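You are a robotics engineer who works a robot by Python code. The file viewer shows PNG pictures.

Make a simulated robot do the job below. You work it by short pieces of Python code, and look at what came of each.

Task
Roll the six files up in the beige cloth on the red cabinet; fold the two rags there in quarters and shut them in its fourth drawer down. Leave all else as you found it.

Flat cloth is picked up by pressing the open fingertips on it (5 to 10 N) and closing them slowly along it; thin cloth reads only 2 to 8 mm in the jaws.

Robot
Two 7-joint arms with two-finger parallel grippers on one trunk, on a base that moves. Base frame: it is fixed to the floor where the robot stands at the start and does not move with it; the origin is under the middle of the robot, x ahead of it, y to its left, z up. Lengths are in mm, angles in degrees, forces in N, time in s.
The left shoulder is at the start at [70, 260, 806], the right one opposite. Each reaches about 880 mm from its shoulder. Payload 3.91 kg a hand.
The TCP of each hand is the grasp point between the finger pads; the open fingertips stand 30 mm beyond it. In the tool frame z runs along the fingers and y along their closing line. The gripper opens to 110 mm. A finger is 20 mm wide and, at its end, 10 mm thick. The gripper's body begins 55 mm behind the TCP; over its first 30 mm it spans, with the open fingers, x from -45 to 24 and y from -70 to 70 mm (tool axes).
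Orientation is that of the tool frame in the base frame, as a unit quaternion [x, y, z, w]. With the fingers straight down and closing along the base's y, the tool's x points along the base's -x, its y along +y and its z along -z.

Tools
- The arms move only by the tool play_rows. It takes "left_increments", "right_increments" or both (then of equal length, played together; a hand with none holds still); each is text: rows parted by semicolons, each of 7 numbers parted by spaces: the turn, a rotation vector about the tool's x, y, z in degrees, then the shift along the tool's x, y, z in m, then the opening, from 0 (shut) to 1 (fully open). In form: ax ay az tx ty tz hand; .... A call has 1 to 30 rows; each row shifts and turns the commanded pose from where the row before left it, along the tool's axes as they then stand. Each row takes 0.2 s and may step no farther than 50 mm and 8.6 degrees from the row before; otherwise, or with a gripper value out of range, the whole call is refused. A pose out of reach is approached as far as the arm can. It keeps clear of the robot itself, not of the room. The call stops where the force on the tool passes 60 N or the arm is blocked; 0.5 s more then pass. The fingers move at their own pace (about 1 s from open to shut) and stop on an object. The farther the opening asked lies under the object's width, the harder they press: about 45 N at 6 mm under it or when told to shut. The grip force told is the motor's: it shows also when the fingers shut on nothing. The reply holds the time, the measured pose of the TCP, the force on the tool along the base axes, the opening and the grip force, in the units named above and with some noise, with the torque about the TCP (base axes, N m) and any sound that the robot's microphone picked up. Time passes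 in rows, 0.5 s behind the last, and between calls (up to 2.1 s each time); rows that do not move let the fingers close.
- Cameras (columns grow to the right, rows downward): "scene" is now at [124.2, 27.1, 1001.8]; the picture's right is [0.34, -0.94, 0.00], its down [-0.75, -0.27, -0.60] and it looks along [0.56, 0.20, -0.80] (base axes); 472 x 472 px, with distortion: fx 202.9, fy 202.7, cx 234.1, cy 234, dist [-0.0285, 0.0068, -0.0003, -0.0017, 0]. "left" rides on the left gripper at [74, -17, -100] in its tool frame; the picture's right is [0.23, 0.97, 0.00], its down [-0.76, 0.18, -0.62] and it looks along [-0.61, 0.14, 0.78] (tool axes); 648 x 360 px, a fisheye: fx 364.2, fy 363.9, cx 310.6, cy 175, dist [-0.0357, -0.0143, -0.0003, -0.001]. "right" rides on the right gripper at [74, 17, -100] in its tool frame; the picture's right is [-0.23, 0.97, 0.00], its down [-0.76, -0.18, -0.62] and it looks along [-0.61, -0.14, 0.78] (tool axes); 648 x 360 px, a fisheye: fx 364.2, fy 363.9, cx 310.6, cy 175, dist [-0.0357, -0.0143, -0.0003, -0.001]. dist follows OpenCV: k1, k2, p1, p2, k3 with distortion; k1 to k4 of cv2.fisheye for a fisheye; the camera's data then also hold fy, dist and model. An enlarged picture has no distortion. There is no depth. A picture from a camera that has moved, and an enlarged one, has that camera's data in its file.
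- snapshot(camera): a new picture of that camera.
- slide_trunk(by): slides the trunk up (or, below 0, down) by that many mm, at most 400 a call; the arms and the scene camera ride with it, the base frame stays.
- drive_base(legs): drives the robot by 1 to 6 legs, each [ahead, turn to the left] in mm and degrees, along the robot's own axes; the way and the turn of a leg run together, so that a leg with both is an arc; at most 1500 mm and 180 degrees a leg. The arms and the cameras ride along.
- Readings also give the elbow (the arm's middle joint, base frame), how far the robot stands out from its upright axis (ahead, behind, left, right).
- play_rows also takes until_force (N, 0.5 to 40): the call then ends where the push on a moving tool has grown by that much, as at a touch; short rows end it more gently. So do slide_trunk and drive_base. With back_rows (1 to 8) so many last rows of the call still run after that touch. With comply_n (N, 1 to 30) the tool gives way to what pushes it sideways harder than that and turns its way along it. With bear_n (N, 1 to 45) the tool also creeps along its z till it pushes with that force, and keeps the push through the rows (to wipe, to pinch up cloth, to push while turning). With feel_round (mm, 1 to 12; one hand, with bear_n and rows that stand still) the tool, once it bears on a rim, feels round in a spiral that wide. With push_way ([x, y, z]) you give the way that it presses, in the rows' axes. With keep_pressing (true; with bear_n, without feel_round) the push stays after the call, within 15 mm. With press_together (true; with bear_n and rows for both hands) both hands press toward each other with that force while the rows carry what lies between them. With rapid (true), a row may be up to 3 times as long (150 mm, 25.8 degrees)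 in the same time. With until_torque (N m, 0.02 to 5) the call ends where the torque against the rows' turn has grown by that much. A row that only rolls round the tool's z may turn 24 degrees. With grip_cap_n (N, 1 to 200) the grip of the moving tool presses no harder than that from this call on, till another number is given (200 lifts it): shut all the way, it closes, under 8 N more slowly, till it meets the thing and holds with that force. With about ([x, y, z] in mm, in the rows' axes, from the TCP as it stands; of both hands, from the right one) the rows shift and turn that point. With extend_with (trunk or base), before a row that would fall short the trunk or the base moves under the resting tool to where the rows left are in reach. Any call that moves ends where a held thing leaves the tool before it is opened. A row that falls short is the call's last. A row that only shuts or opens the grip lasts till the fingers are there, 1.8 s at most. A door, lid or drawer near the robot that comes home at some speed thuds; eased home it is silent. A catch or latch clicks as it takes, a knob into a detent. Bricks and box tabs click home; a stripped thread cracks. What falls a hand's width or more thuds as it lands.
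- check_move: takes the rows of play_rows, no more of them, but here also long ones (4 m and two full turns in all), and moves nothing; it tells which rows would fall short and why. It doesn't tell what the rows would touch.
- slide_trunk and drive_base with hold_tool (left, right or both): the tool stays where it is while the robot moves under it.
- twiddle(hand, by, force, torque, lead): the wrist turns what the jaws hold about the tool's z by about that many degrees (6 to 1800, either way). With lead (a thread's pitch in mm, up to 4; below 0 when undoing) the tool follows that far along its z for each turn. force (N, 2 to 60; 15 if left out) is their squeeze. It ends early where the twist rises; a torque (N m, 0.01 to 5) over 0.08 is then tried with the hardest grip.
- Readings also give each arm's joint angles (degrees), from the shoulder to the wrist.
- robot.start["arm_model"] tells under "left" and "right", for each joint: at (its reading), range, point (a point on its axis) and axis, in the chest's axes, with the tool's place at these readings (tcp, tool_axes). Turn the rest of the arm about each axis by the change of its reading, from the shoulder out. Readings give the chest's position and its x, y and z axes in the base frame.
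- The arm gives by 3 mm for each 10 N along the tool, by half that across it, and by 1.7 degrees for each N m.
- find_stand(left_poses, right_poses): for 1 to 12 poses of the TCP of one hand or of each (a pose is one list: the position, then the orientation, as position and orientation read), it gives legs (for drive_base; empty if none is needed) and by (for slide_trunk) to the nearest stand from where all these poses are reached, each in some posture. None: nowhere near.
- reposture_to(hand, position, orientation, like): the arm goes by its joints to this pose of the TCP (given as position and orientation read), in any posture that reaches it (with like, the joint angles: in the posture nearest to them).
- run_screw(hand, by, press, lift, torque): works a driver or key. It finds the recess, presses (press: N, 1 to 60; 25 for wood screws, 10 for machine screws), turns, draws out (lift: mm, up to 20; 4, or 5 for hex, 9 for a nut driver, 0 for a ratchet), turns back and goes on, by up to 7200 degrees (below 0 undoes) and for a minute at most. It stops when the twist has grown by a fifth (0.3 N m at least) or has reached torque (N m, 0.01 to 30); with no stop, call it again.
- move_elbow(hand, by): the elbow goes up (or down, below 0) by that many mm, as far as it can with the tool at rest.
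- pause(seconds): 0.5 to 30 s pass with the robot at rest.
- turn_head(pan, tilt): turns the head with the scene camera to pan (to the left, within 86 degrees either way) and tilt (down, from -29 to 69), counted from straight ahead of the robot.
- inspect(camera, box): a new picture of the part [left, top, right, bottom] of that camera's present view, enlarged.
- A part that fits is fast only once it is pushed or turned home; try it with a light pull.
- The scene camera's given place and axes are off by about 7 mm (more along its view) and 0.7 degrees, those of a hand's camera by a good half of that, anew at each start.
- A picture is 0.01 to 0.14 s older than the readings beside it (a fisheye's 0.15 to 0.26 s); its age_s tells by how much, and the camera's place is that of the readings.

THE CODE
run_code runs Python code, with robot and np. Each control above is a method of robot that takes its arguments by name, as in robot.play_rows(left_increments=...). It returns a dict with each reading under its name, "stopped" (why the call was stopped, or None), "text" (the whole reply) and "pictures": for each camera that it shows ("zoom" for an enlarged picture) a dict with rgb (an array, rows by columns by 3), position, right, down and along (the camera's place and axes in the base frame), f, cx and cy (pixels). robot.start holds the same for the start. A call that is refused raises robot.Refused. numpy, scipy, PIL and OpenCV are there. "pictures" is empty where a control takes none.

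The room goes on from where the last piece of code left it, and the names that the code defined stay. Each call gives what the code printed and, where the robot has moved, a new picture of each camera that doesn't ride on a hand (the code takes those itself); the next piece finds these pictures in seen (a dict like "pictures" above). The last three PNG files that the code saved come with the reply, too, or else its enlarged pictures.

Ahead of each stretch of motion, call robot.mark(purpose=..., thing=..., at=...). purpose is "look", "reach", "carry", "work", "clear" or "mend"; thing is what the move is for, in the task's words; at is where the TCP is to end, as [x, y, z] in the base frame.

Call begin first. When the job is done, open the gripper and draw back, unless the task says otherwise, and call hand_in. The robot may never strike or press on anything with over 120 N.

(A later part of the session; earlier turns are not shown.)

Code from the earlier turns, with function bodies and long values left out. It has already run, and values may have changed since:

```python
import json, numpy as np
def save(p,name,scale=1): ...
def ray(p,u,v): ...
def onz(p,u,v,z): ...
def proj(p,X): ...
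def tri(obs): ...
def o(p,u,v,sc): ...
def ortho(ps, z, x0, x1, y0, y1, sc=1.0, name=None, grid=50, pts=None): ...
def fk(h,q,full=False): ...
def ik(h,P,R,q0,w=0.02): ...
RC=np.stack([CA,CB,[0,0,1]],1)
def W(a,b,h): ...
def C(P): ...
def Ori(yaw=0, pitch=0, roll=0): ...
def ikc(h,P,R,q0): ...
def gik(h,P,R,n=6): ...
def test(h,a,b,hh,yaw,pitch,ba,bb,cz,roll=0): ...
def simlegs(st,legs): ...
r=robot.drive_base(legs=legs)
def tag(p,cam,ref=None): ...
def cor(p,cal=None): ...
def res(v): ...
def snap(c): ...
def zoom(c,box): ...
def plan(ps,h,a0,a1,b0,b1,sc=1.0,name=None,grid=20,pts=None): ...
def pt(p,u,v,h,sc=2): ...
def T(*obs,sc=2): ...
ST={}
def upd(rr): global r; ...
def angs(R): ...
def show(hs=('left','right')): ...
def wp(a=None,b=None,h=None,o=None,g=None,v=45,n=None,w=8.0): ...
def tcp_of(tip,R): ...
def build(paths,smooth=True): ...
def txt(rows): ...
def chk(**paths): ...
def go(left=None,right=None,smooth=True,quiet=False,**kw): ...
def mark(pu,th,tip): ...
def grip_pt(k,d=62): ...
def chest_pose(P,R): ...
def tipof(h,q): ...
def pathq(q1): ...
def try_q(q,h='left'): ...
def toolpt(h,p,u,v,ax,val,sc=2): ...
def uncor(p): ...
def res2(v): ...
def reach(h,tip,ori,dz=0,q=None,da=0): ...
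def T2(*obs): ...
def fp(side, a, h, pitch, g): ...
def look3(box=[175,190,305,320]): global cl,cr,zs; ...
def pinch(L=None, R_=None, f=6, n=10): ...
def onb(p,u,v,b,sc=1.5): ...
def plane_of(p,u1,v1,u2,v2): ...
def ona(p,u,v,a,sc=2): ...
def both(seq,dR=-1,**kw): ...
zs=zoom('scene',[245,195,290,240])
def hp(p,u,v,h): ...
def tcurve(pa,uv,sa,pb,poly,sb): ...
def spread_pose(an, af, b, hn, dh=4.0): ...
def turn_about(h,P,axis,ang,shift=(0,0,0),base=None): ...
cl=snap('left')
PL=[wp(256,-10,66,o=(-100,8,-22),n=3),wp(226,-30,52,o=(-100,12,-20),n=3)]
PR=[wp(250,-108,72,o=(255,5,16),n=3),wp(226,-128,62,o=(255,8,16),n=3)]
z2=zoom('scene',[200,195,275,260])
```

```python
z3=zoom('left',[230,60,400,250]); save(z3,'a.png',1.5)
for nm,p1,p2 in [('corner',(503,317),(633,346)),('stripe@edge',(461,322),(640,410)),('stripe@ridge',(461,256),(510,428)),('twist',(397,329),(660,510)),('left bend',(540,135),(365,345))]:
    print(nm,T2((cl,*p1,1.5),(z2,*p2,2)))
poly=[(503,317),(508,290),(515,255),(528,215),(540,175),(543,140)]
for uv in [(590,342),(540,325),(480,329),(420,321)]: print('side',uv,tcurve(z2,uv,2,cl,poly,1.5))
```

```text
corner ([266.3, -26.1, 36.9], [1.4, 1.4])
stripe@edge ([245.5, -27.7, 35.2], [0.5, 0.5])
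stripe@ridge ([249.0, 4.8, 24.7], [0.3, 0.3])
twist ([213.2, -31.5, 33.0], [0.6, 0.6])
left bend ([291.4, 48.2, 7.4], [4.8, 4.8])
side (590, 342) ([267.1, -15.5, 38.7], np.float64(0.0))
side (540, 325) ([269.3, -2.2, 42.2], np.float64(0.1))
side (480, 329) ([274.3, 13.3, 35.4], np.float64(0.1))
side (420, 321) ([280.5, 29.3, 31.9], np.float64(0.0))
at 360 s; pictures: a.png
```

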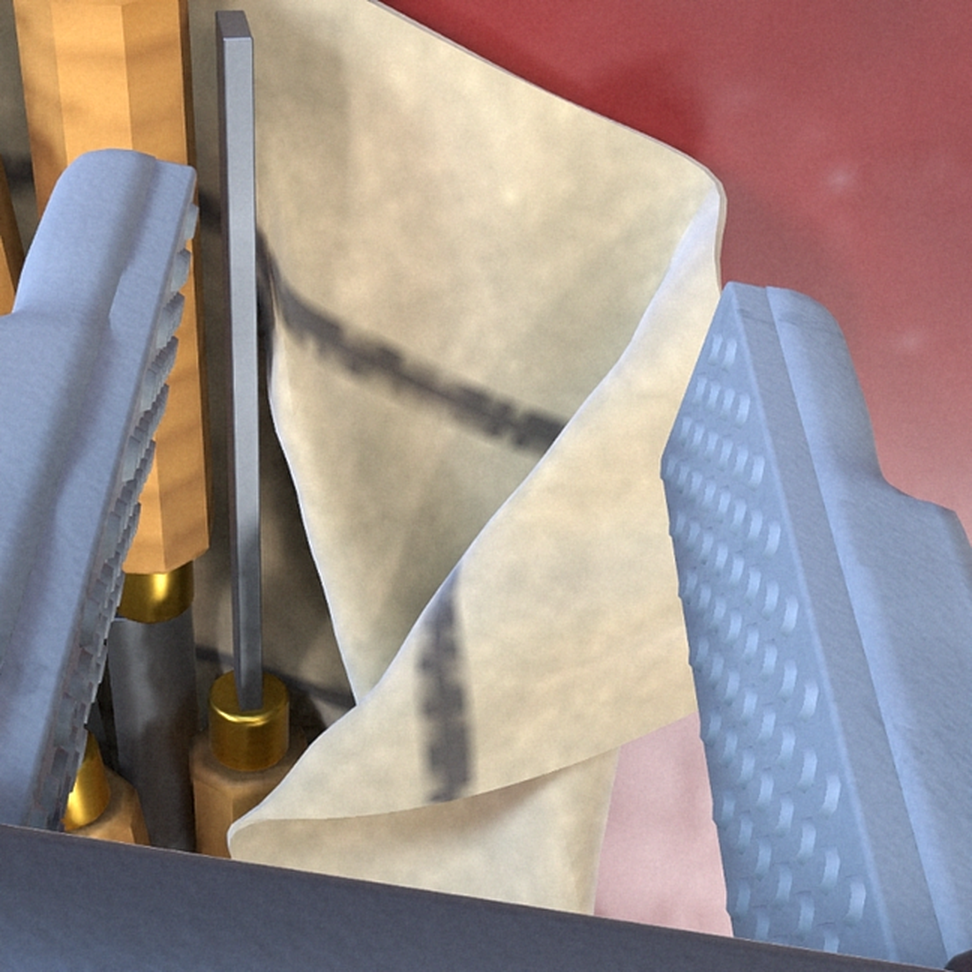

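```python
PL=[wp(268,-4,62,o=(-90,4,-14),g=36,v=30),wp(268,-12,27,v=12)]
chk(left=PL)
go(left=PL,quiet=True)
rr=go(left=[wp(267,-12,27,g=0,n=7),wp(n=2)],smooth=False)
look3([190,170,310,290])
```

```text
{'left': 7}
every row is in reach
left tip [266.3 -11.5  27.6] ypr [-89.9   3.8 -13.9] open 0.0 grip 34.7 F [ 0.3 -0.   0. ] q [  97   -3 -107   63  -63   15   70]
t 364.9 stopped None ["left joints allow a turn about the tool's z of: [270.0, -110.0]"]
at 365 s; pictures: scene, a.png, b.png
```

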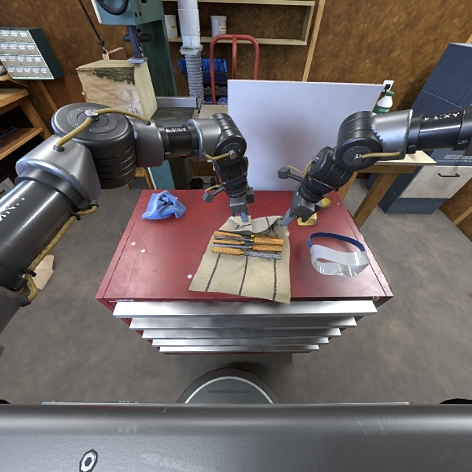

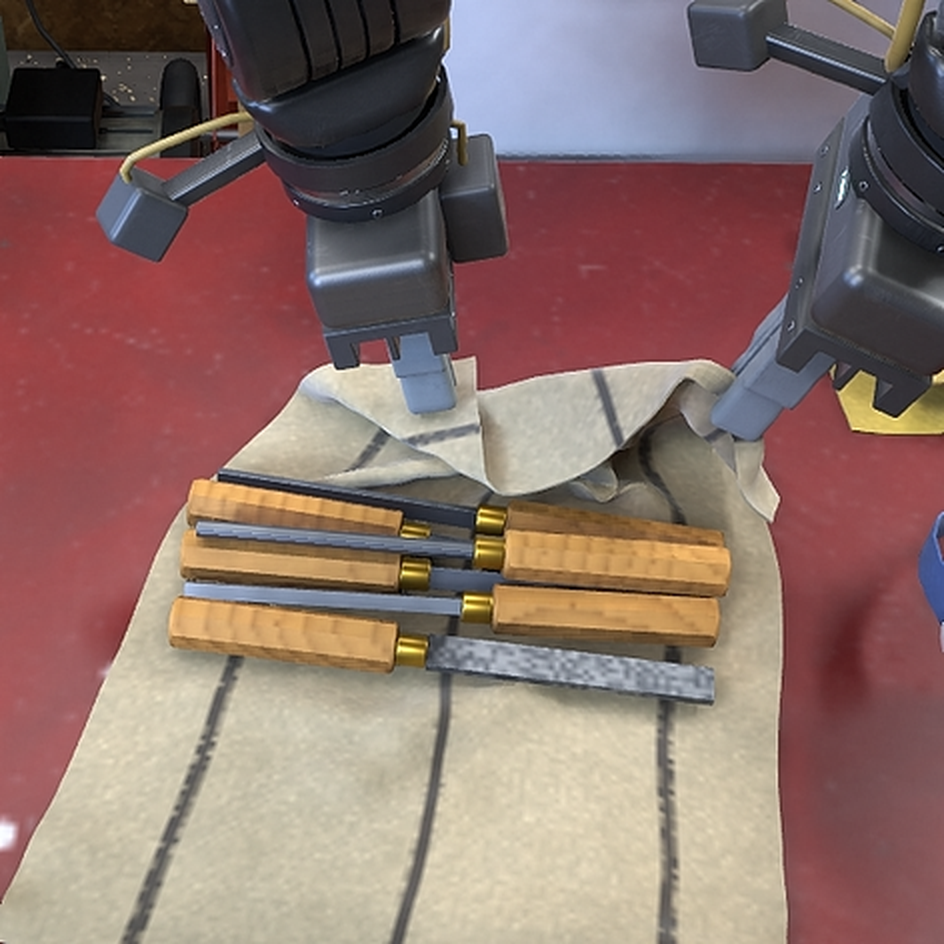

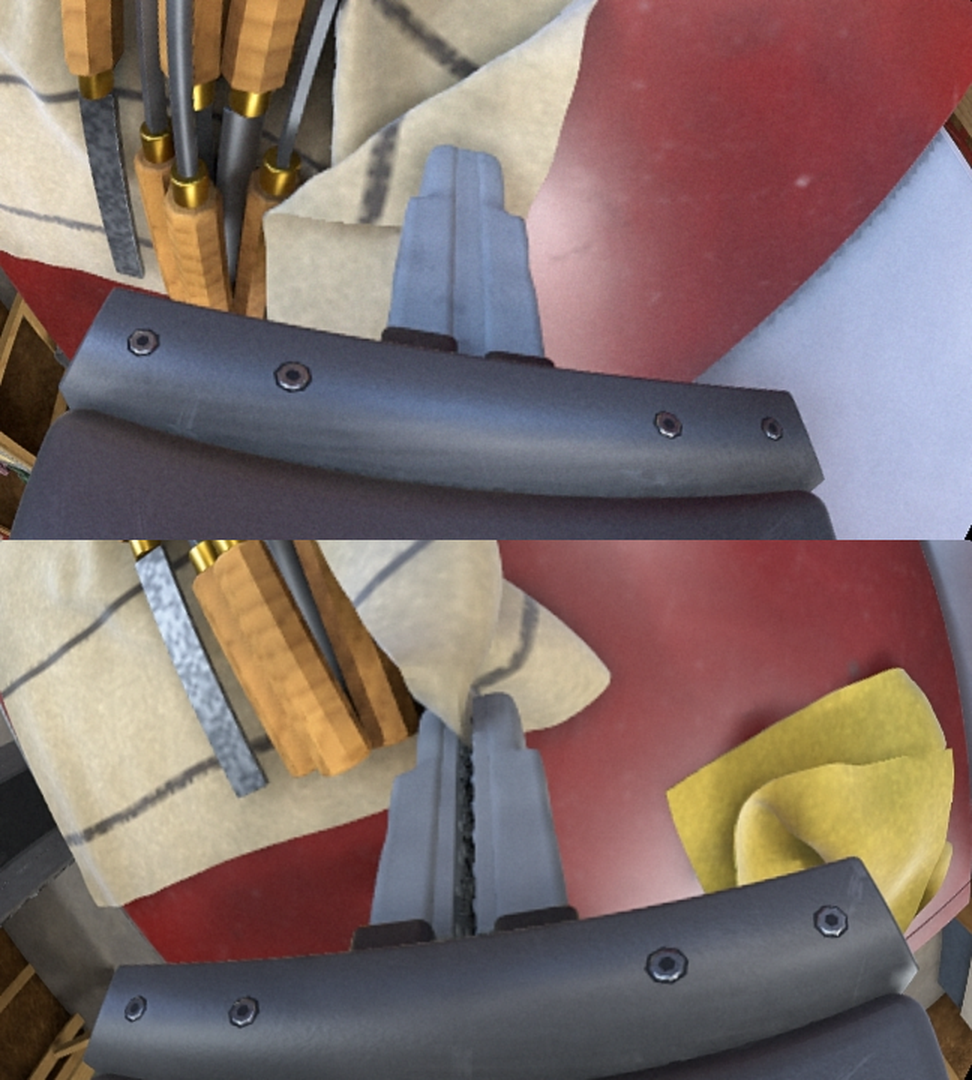

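```python
z2=zoom('scene',[215,205,265,250]); save(z2,'a.png',2)
z3=zoom('left',[160,0,420,220]); save(z3,'b.png',1.5)
print('stripe@edge',T2((cl,370,222,1.5),(zs,478,428,2)),'stripe@ridge',T2((cl,392,123,1.5),(zs,403,440,2)))
poly=[(600,0),(590,30),(580,70),(560,140),(545,185),(527,212),(500,240)]
for uv in [(320,370),(335,364),(365,365),(390,364)]: print('side',uv,tcurve(zs,uv,2,cl,poly,1.5))
for h in (10,15,20,25,30): print(h,'corner',pt(zs,476,357,h).round(0),'side in left cam',pt(cl,545,185,h,1.5).round(0),pt(cl,527,212,h,1.5).round(0))
```

```text
stripe@edge ([244.4, -29.0, 30.2], [1.1, 1.1]) stripe@ridge ([245.9, 1.7, 20.1], [1.2, 1.2])
side (320, 370) ([290.1, 38.6, 15.4], np.float64(0.0))
side (335, 364) ([289.9, 32.0, 19.5], np.float64(0.1))
side (365, 365) ([292.5, 18.7, 16.8], np.float64(0.0))
side (390, 364) ([294.4, 7.6, 15.8], np.float64(0.1))
10 corner [306. -32.  10.] side in left cam [300. -22.  10.] [298. -36.  10.]
15 corner [301. -31.  15.] side in left cam [297. -18.  15.] [296. -31.  15.]
20 corner [296. -30.  20.] side in left cam [295. -13.  20.] [294. -26.  20.]
25 corner [291. -30.  25.] side in left cam [293.  -8.  25.] [292. -21.  25.]
30 corner [285. -29.  30.] side in left cam [291.  -4.  30.] [289. -16.  30.]
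at 365 s; pictures: a.png, b.png
```

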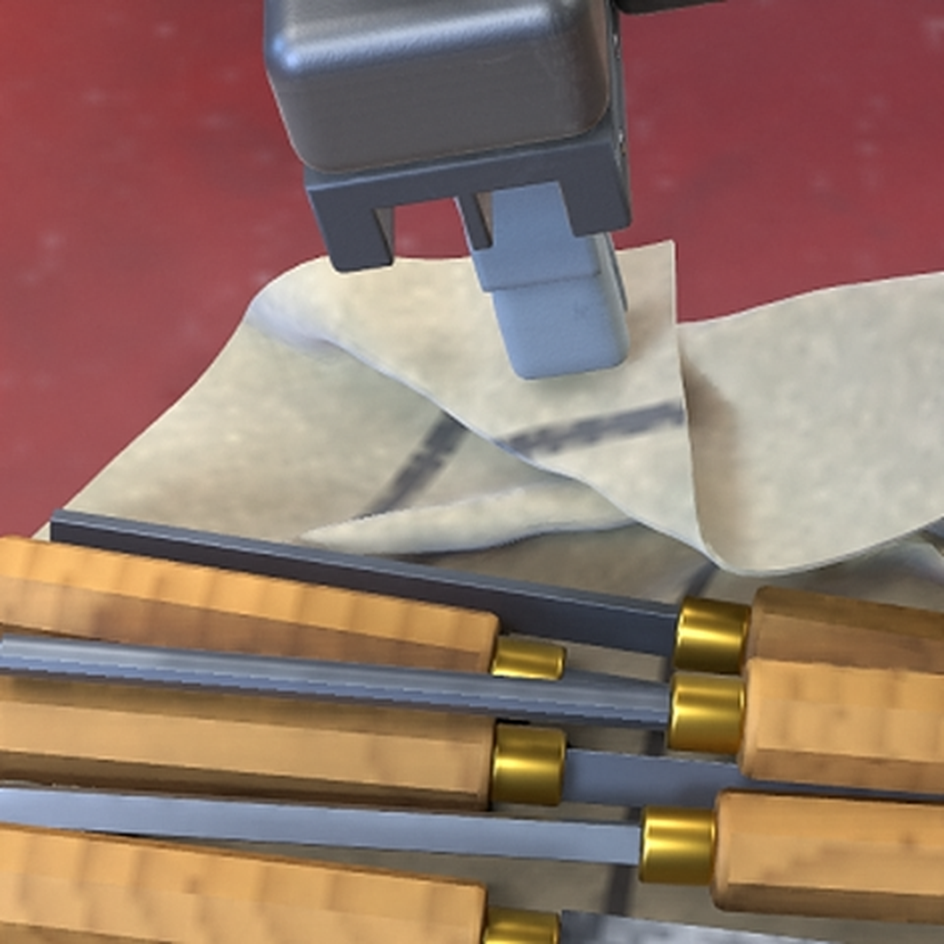

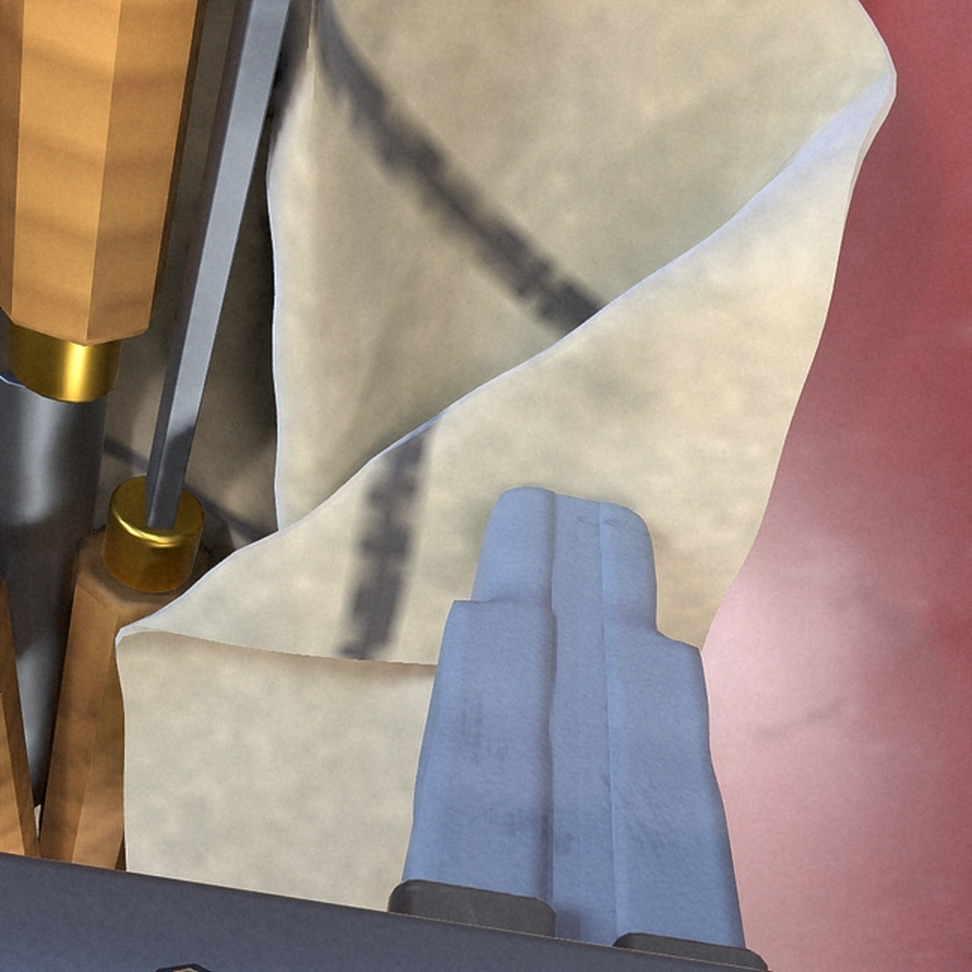

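```python
PL=[wp(268,5,60,g=20,n=2),wp(300,55,82,o=(-110,8,-8),g=42,n=5)];PR=[wp(236,-130,66,n=2),wp(338,-122,40,o=(258,14,12),n=5)]
chk(left=PL,right=PR)
mark('work','beige cloth',(338,-122,40))
rr=go(left=PL,right=PR)
look3([180,165,310,295])
```

```text
{'left': 7, 'right': 7}
every row is in reach
left tip [300.7  55.9  82.2] ypr [-110.1    8.    -8.1] open 42.4 grip 0.2 F [ 0.4 -0.   0. ] q [ 106    0 -115   66  -63   20   50]
right tip [ 338.9 -121.6   40. ] ypr [-101.8   14.    11.8] open 2.0 grip 45.2 F [-1.3  0.9 -0.6] q [ 106   18 -125   76  -46   14 -102]
t 366.8 stopped None ["left joints allow a turn about the tool's z of: [240.0, -130.0]", "right joints allow a turn about the tool's z of: [290.0, -80.0]"]
at 367 s; pictures: scene, a.png, b.png
```

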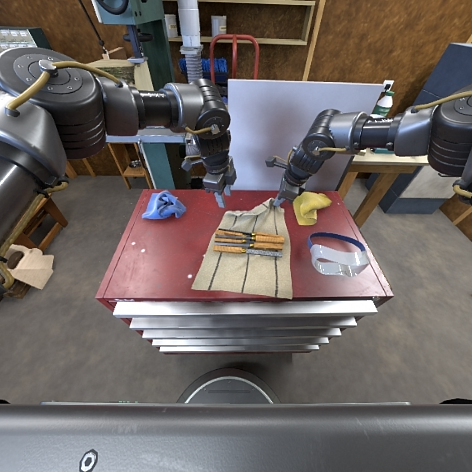

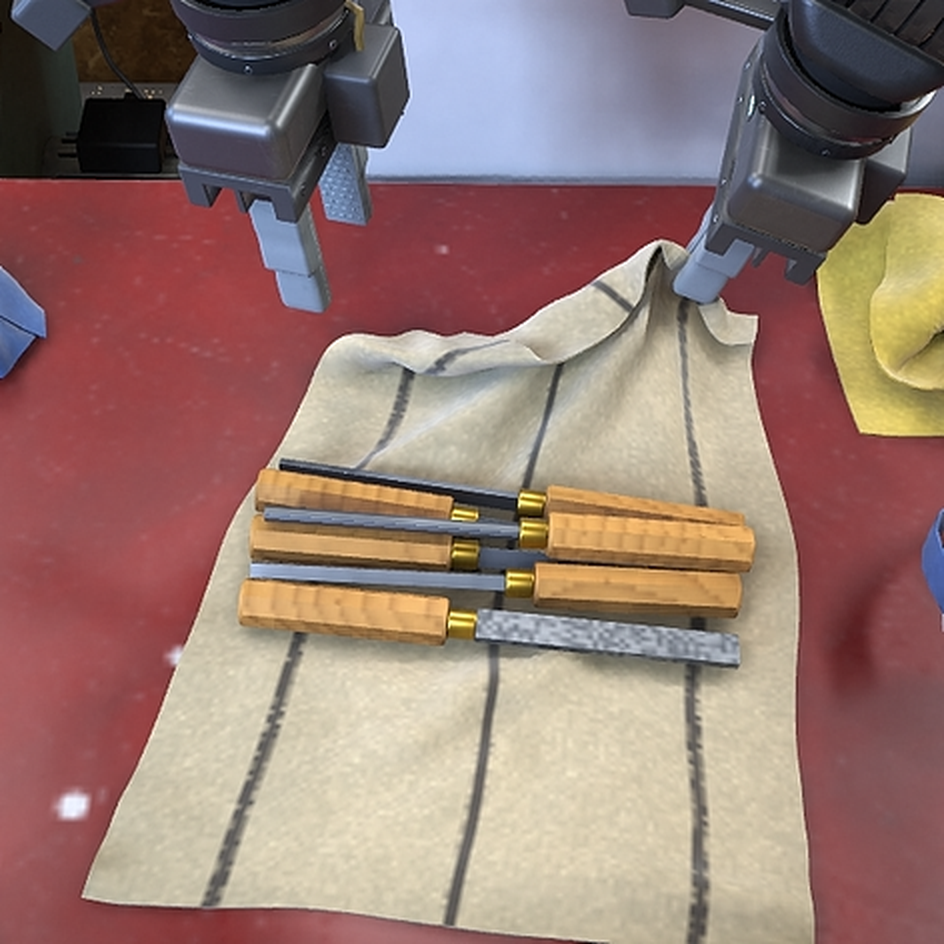

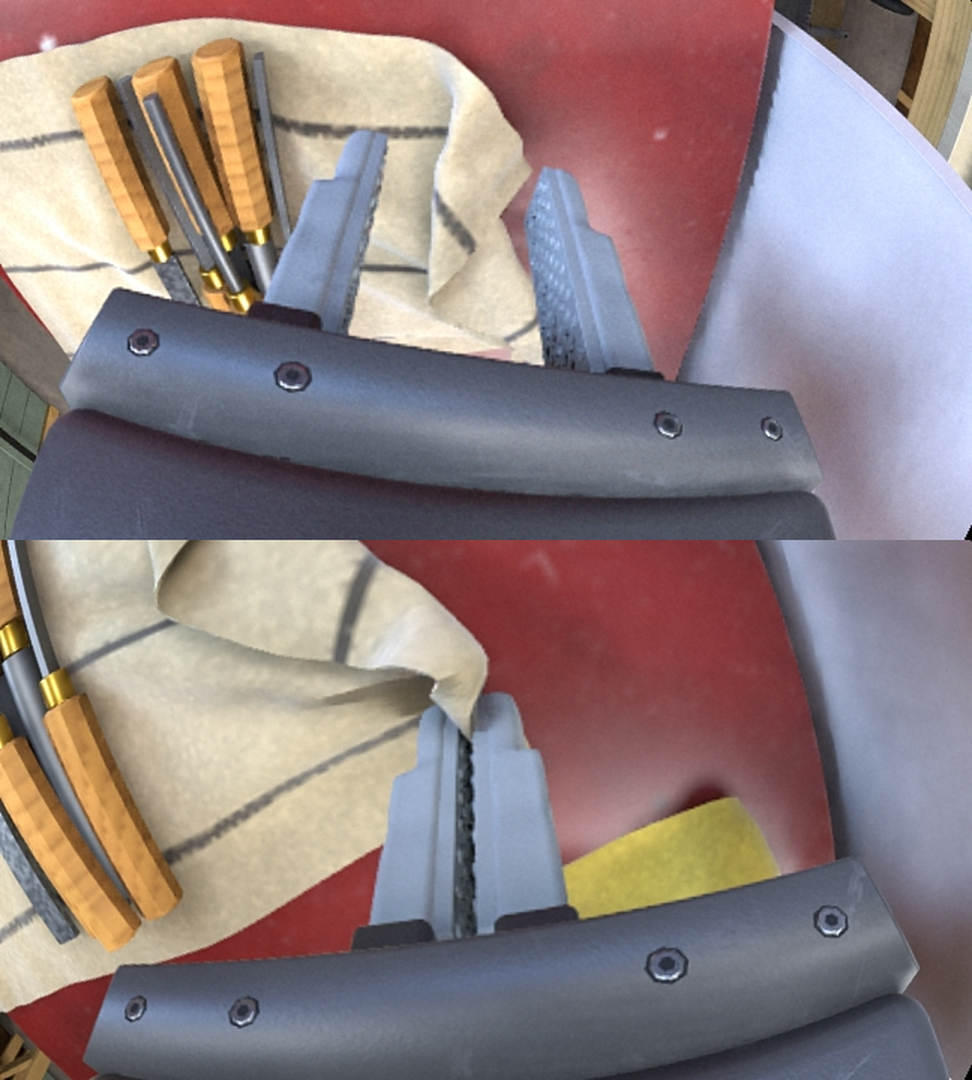

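```python
z3=zoom('left',[240,10,440,230]); save(z3,'b.png',1.5)
z2=zoom('scene',[215,195,270,240]); save(z2,'a.png',2)
for h in (2,10,20): print(h,'corner',pt(cl,532,168,h,1.5).round(0),'side',pt(cl,520,135,h,1.5).round(0),pt(cl,495,100,h,1.5).round(0),pt(cl,460,60,h,1.5).round(0),'edge',pt(cl,502,215,h,1.5).round(0),pt(cl,473,250,h,1.5).round(0))
print('stripe@edge',T2((cl,473,250,1.5),(zs,507,342,2)),'twist',T2((cl,431,303,1.5),(zs,541,360,2)),'stripe@ridge',T2((cl,436,195,1.5),(zs,430,372,2)),'base stripe',T2((cl,447,131,1.5),(zs,409,369,2)))
```

```text
2 corner [341.  -6.   2.] side [336.  14.   2.] [326.  34.   2.] [313.  56.   2.] edge [325. -32.   2.] [308. -53.   2.]
10 corner [339.   1.  10.] side [335.  20.  10.] [325.  39.  10.] [313.  59.  10.] edge [324. -25.  10.] [308. -45.  10.]
20 corner [337.   8.  20.] side [333.  26.  20.] [323.  45.  20.] [312.  64.  20.] edge [323. -16.  20.] [307. -35.  20.]
stripe@edge ([306.5, -28.1, 25.5], [0.8, 0.8]) twist ([282.2, -42.7, 38.8], [2.1, 2.1]) stripe@ridge ([292.8, 6.9, 20.5], [3.6, 3.6]) base stripe ([305.3, 20.9, 3.8], [2.5, 2.5])
at 367 s; pictures: b.png, a.png
```

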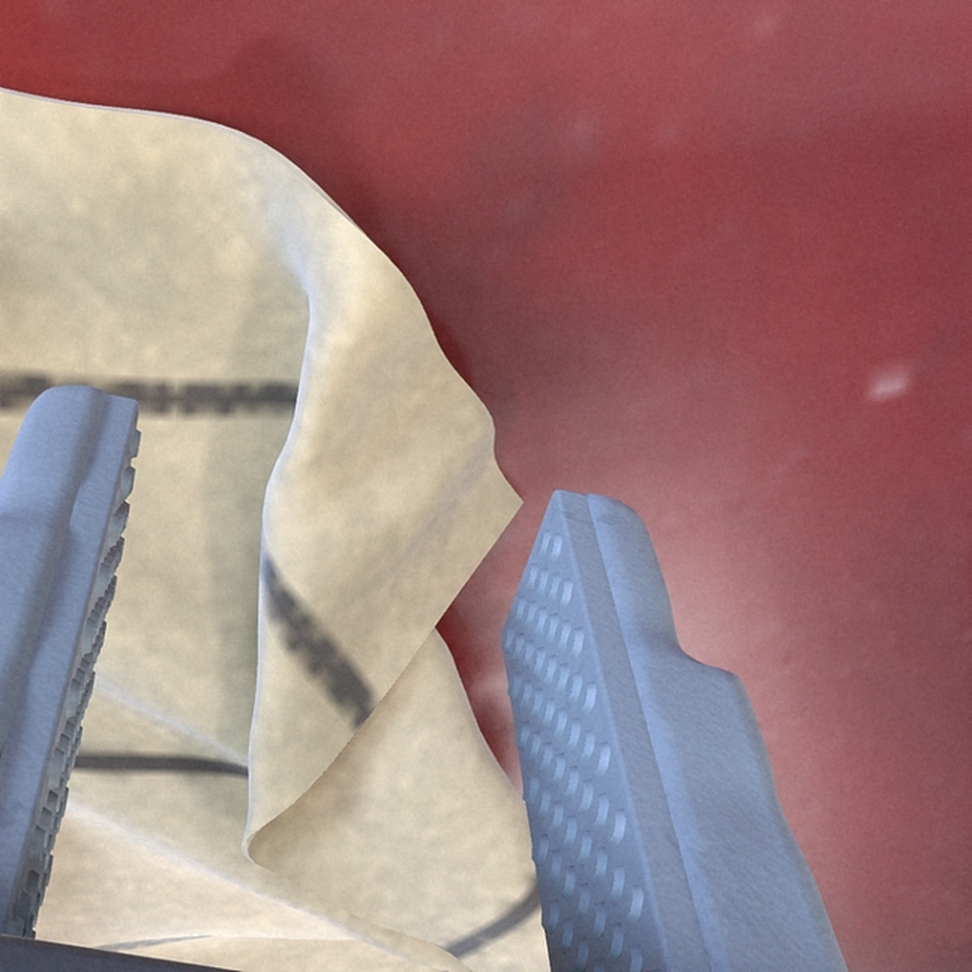

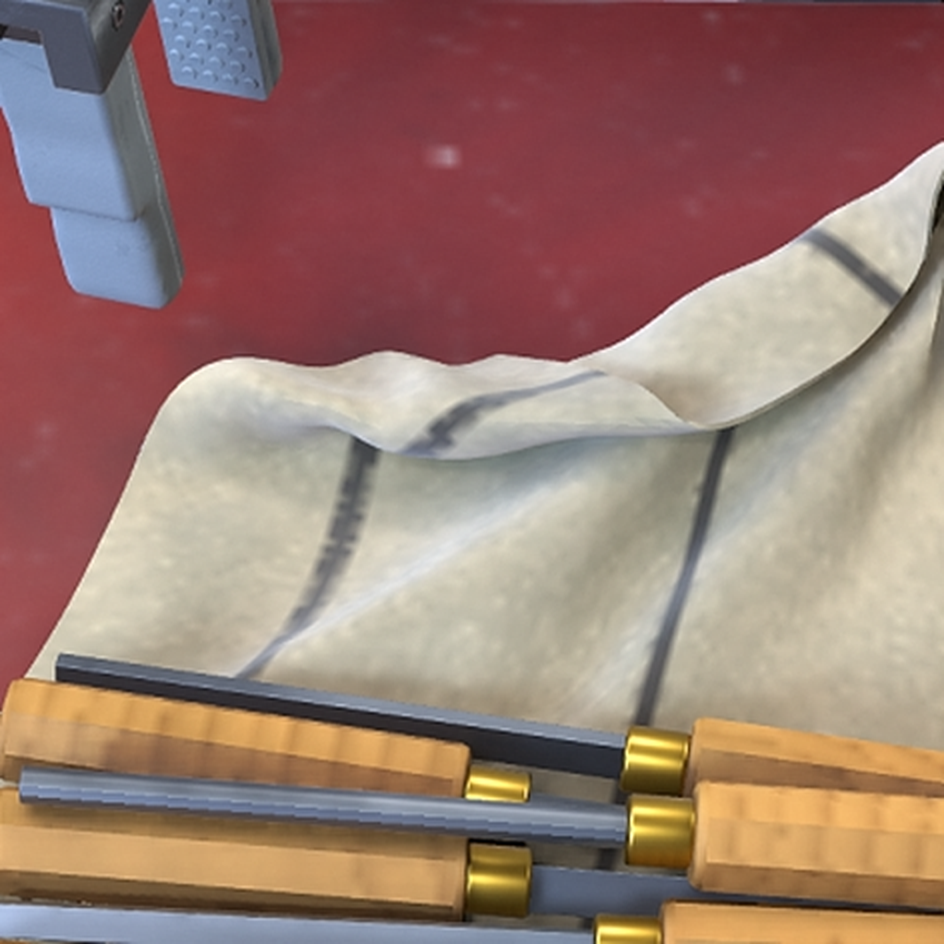

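```python
def low_pose(P,o,g):
    # fingertip-centre position that puts the lowest fingertip corner at P
    R=RC.T@Ori(*o);cs=[R@np.array([x,s*y,0]) for x in (-9,9) for s in (-1,1) for y in (g/2,g/2+7)]
    c=min(cs,key=lambda v:v[2]);return np.array(P,float)-c
o1=(-180,14,-24);g_=44
t1=low_pose((331,4,2.5),o1,g_);t2=low_pose((366,66,2.5),o1,g_);print(t1,t2)
PL=[wp(t1[0],t1[1],t1[2]+40,o=o1,g=g_),wp(t1[0],t1[1],t1[2]+6,v=16),wp(*t1,n=1)]
for t in (t1,t2): q,e=reach('left',t,o1);print(np.round(q),e)
q,e=reach('left',(375,42,3),(-180,16,0));print(np.round(q),e)
chk(left=PL)
```

```text
[339.7 -21.6  16.3] [374.7  40.4  16.3]
[ 101.   -4. -130.   62.  -29.   19.   -6.] 0.000617001223823731
[ 100.    0. -133.   57.  -26.   25.  -11.] 0.000721539664207819
[  97.  -18. -141.   37.  -49.   30.  -20.] 0.004221772330102623
{'left': 13}
every row is in reach
at 367 s; pictures: scene
```

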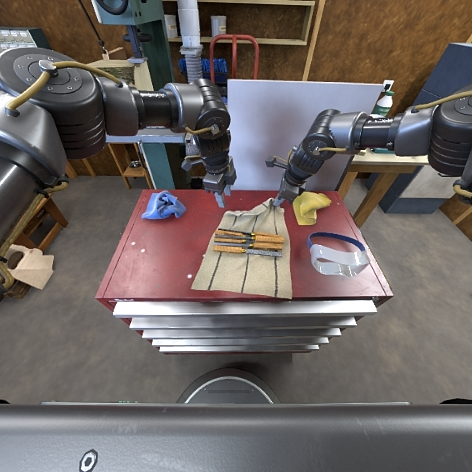

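```python
mark('work','beige cloth',tuple(t2))
go(left=PL,quiet=True)
rr=go(left=[wp(n=2),wp(t2[0],t2[1],None,v=8),wp(n=1)],smooth=False,bear_n=3)
look3([180,165,310,295])
```

```text
left tip [374.4  36.9  16.5] ypr [179.8  14.3 -24.3] open 43.6 grip 0.1 F [-0.6 -3.2  8.7] q [  98    1 -127   56  -31   24  -16]
t 373.1 stopped None ["left joints allow a turn about the tool's z of: [170.0, -310.0]"]
at 373 s; pictures: scene, a.png, b.png
```

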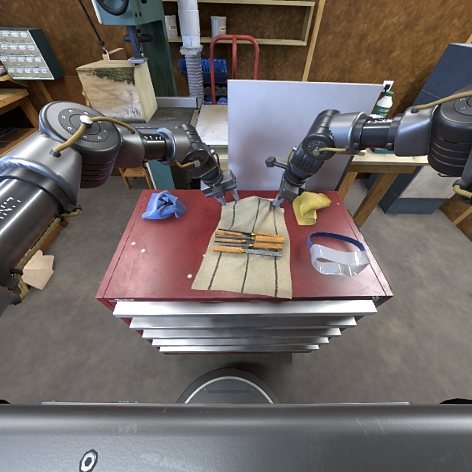

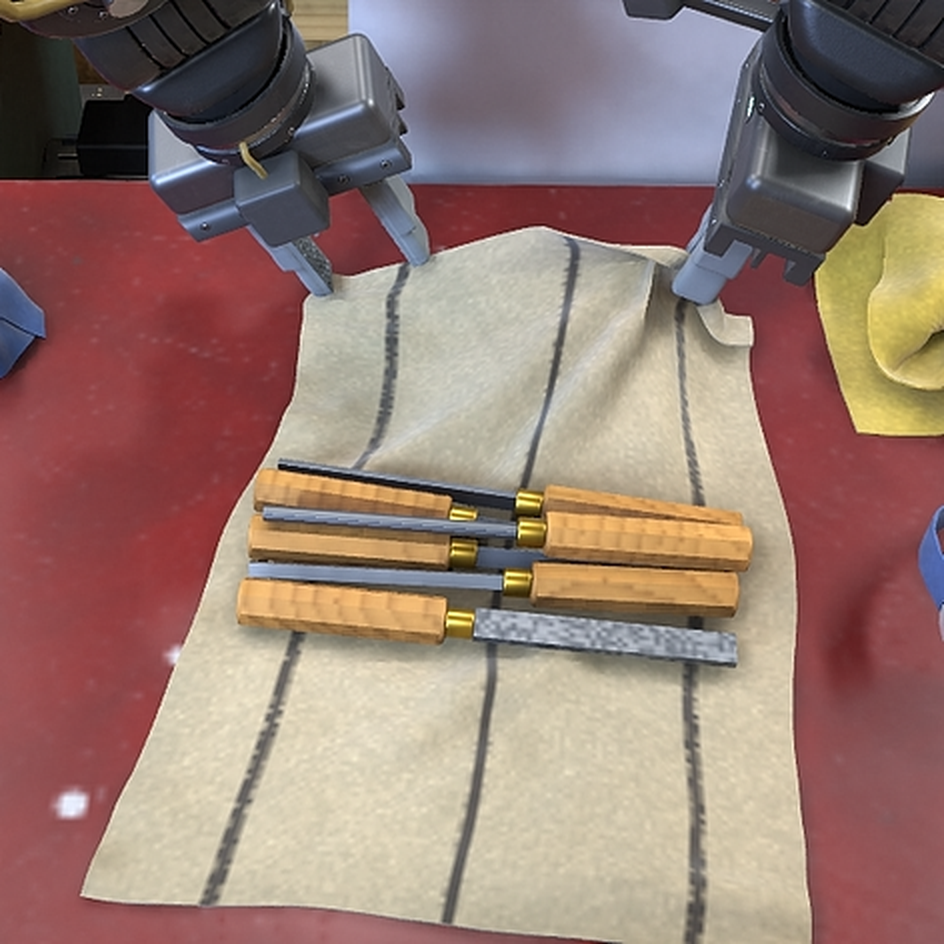

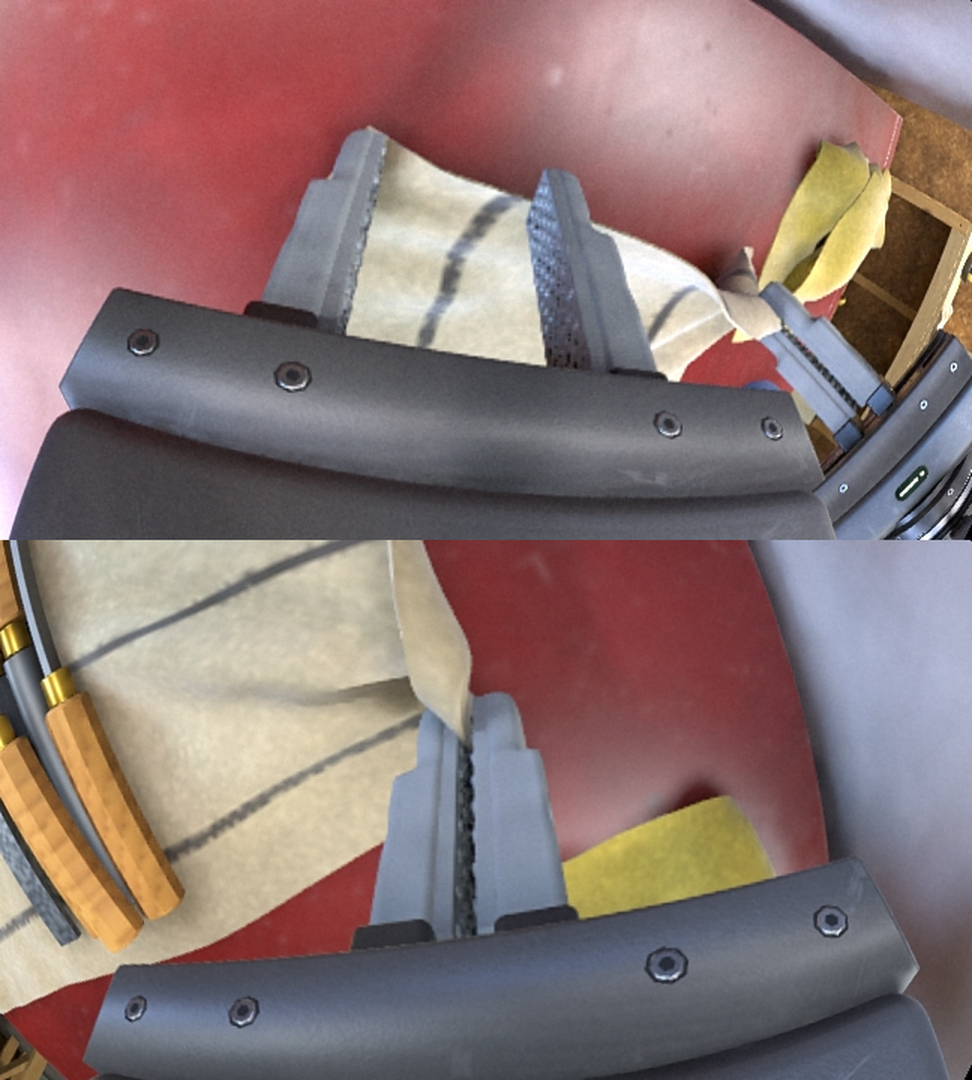

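```python
o2=(-180,12,0)
t3=low_pose((365,63,2.2),(-180,12,-0.5),44);print(t3)
P=[]
for ro in (-16,-8,0):
    t=low_pose((365,63,2.2),(-180,12,ro-0.01),44);P.append(wp(*t,o=(-180,12,ro),n=1))
go(left=P,right=[wp(338,-116,36,n=1),wp(337,-110,33,n=1),wp(336,-104,30,n=1)],smooth=False)
t=ST['left']['tip']
rr=go(left=[wp(n=2),wp(t[0],t[1]-6,None,g=0,n=10),wp(n=2)],smooth=False,bear_n=7)
look3([180,165,310,295])
```

```text
[373.8  34.    4.3]
left tip [374.1  35.1   3.9] ypr [179.8  11.9  -0.2] open 44.2 grip 0.1 F [-0.2 -0.8  7.7] q [  77  -16  -22   14  -50  -73 -108]
right tip [ 336.5 -105.3   29.4] ypr [-101.9   14.1   11.8] open 2.0 grip 45.1 F [-0.6  0.3 -0.1] q [ 104   16 -125   76  -46   13 -100]
t 377.4 stopped None ["left joints allow a turn about the tool's z of: [60.0, -230.0]", "right joints allow a turn about the tool's z of: [290.0, -80.0]"]
left tip [373.7  28.7   3.8] ypr [179.8  11.9   0.3] open 2.4 grip 14.9 F [ 0.5 -0.4  7.4] q [  77  -17  -22   13  -48  -73 -110]
t 385.9 stopped None ["left joints allow a turn about the tool's z of: [60.0, -220.0]"]
at 386 s; pictures: scene, a.png, b.png
```

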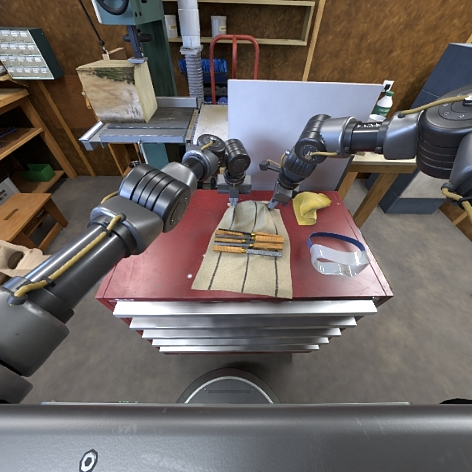

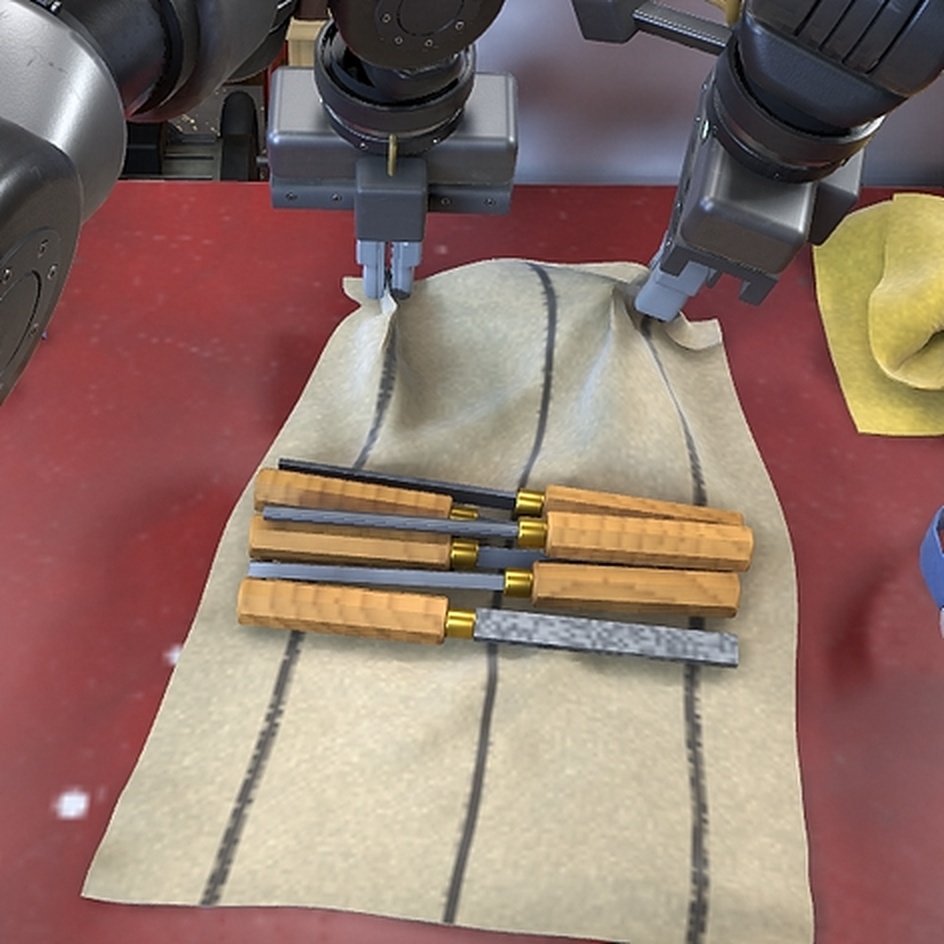

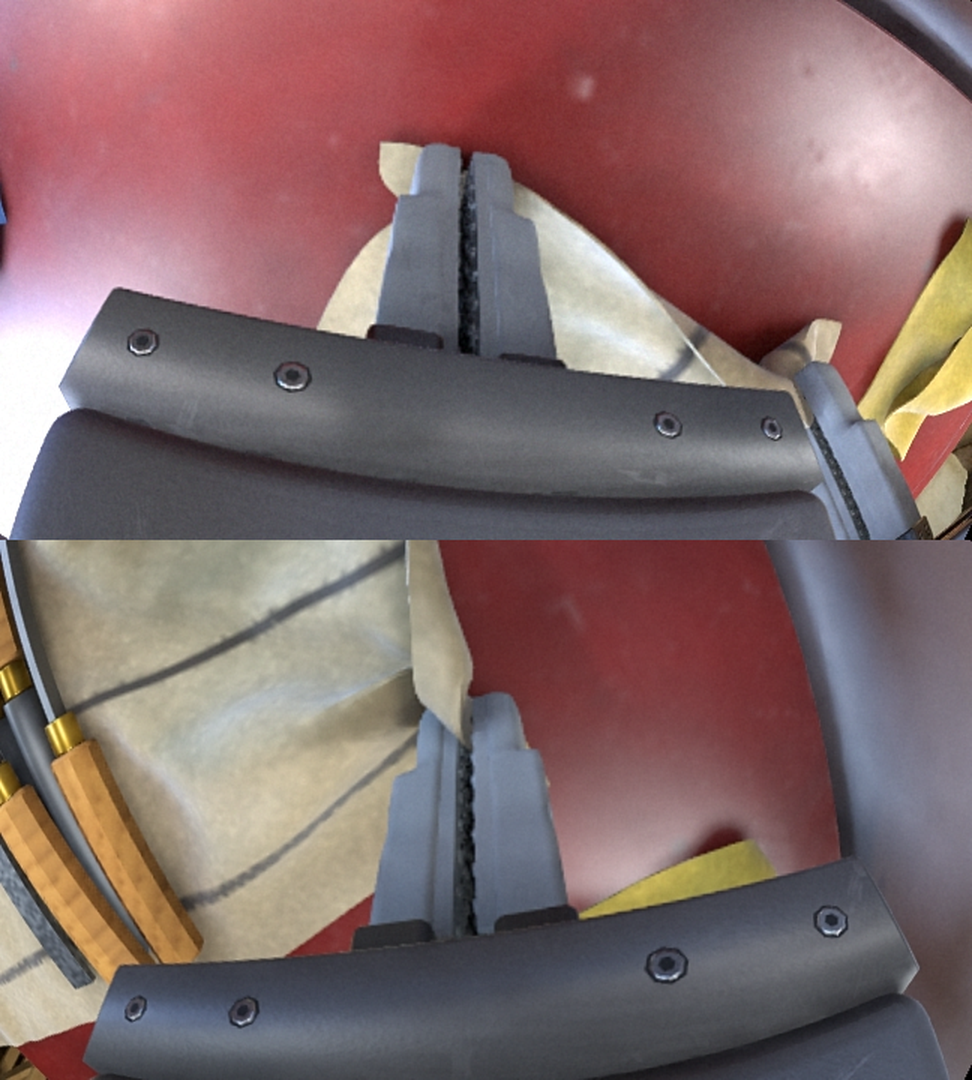

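```python
show()
print(ST)
look3([60,80,420,400])
```

```text
left tip [373.7  28.7   3.8] ypr [179.8  11.9   0.3] open 2.4 grip 14.9 F [ 0.5 -0.4  7.4] q [  77  -17  -22   13  -48  -73 -110]
right tip [ 337.1 -104.8   29.6] ypr [-101.8   14.1   11.8] open 2.0 grip 44.6 F [-0.2  1.4 -0.6] q [ 104   16 -125   75  -46   13 -101]
t 385.9 stopped None ["left joints allow a turn about the tool's z of: [60.0, -220.0]"]
{'left': {'g': 0.0, 'R': array([[ 1. ,  0.1,  0.2],
       [ 0.1, -1. ,  0. ],
       [ 0.2, -0. , -1. ]]), 'tip': array([373.7,  28.7,   3.8])}, 'right': {'g': 0.0, 'R': array([[ 0.1,  1. ,  0.2],
       [ 1. , -0.1,  0.2],
       [ 0.2,  0.2, -0.9]]), 'tip': array([ 337.1, -104.8,   29.6])}}
at 386 s; pictures: a.png, b.png
```

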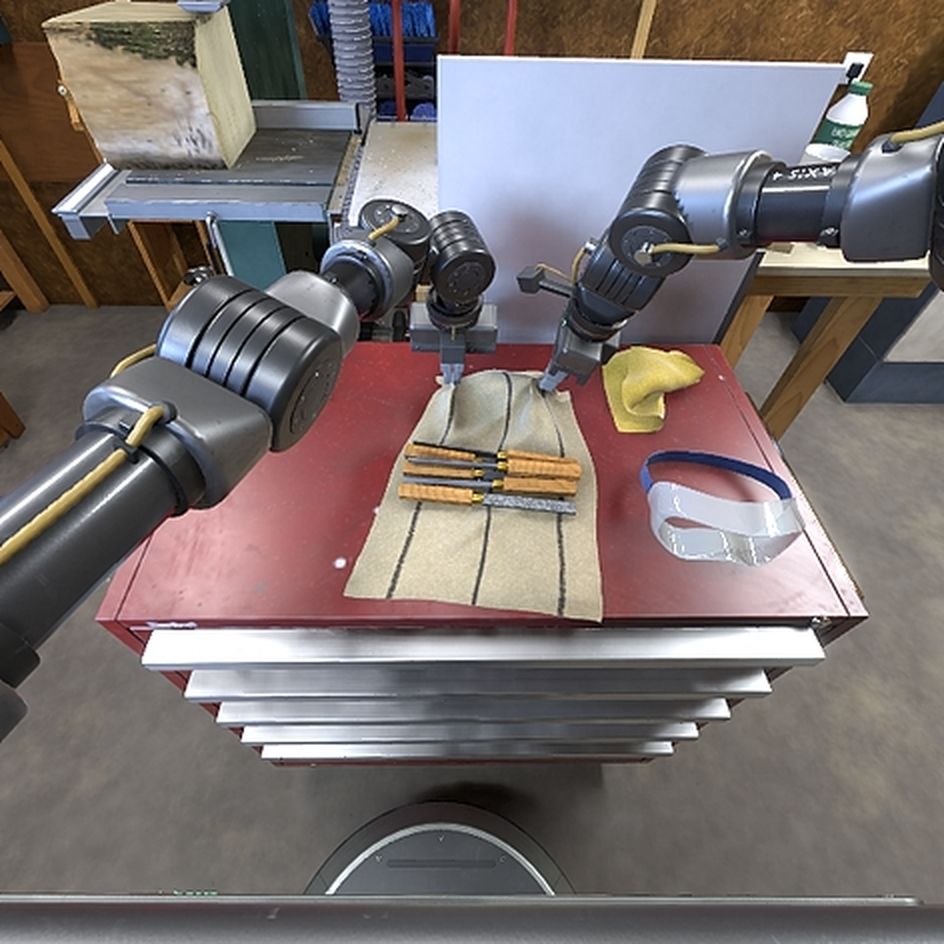

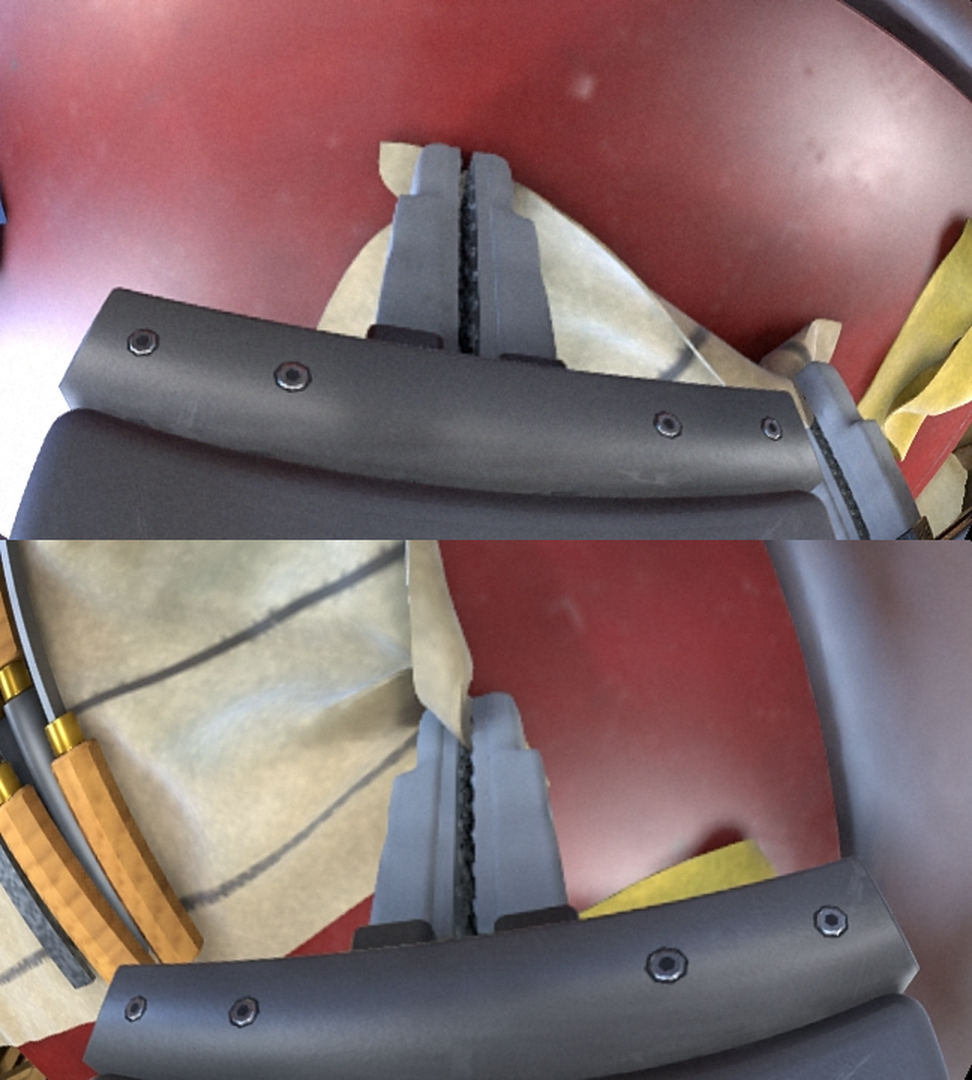

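```python
print([k for k in r.keys()])
print(r['text'])
zs=zoom('scene',[175,190,305,320]);save(zs,'a.png',2)
plan(zs,5,0,400,-200,200,2.2,'c.png')
```

```text
['stopped', 'text', 'clock', 'left_position', 'left_orientation', 'left_wrist_force', 'left_mean force', 'left_wrist_torque', 'left_opening', 'left_finger_force', 'left_joint angles', 'left_elbow', 'right_position', 'right_orientation', 'right_wrist_force', 'right_mean force', 'right_wrist_torque', 'right_opening', 'right_finger_force', 'right_joint angles', 'right_elbow', "left joints allow a turn about the tool's z of", 'trunk travel left (down, up)', 'robot x, y, heading', 'stands out', 'chest position', 'chest axes', 'head pan, tilt', 'pictures']
clock: 385.9
left_position: [887.4, 272.3, 918.0]
left_orientation: [0.993, 0.051, 0.103, -0.008]
left_wrist_force: [0.5, -0.3, 7.4]
left_mean force: [0.06, -0.22, 6.96]
left_wrist_torque: [0.01, 0.05, -0.04]
left_opening: 2.4
left_finger_force: 14.9
left_joint angles: [77.0, -17.0, -21.5, 12.8, -47.7, -73.1, -109.9]
left_elbow: [586.0, 384.0, 1152.0]
right_position: [864.7, 129.7, 942.9]
right_orientation: [0.741, 0.653, 0.159, -0.011]
right_wrist_force: [-0.4, 1.4, -0.6]
right_mean force: [-0.46, 1.32, -0.62]
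right_wrist_torque: [0.02, -0.08, -0.05]
right_opening: 2.0
right_finger_force: 44.6
right_joint angles: [104.2, 15.6, -124.7, 75.3, -45.8, 13.3, -100.6]
right_elbow: [648.0, -89.0, 1279.0]
left joints allow a turn about the tool's z of: [60.0, -220.0]
trunk travel left (down, up): [-715.0, 225.0]
robot x, y, heading: [177.4, 200.4, 6.6]
stands out: [790.0, 280.0, 330.0, 420.0]
chest position: [177.9, 197.2, 1204.3]
chest axes: [[0.9936, 0.1132, 0.0007], [-0.1132, 0.9936, 0.0], [-0.0007, -0.0001, 1.0]]
head pan, tilt: [0.0, 50.1]
at 386 s; pictures: a.png, c.png
```

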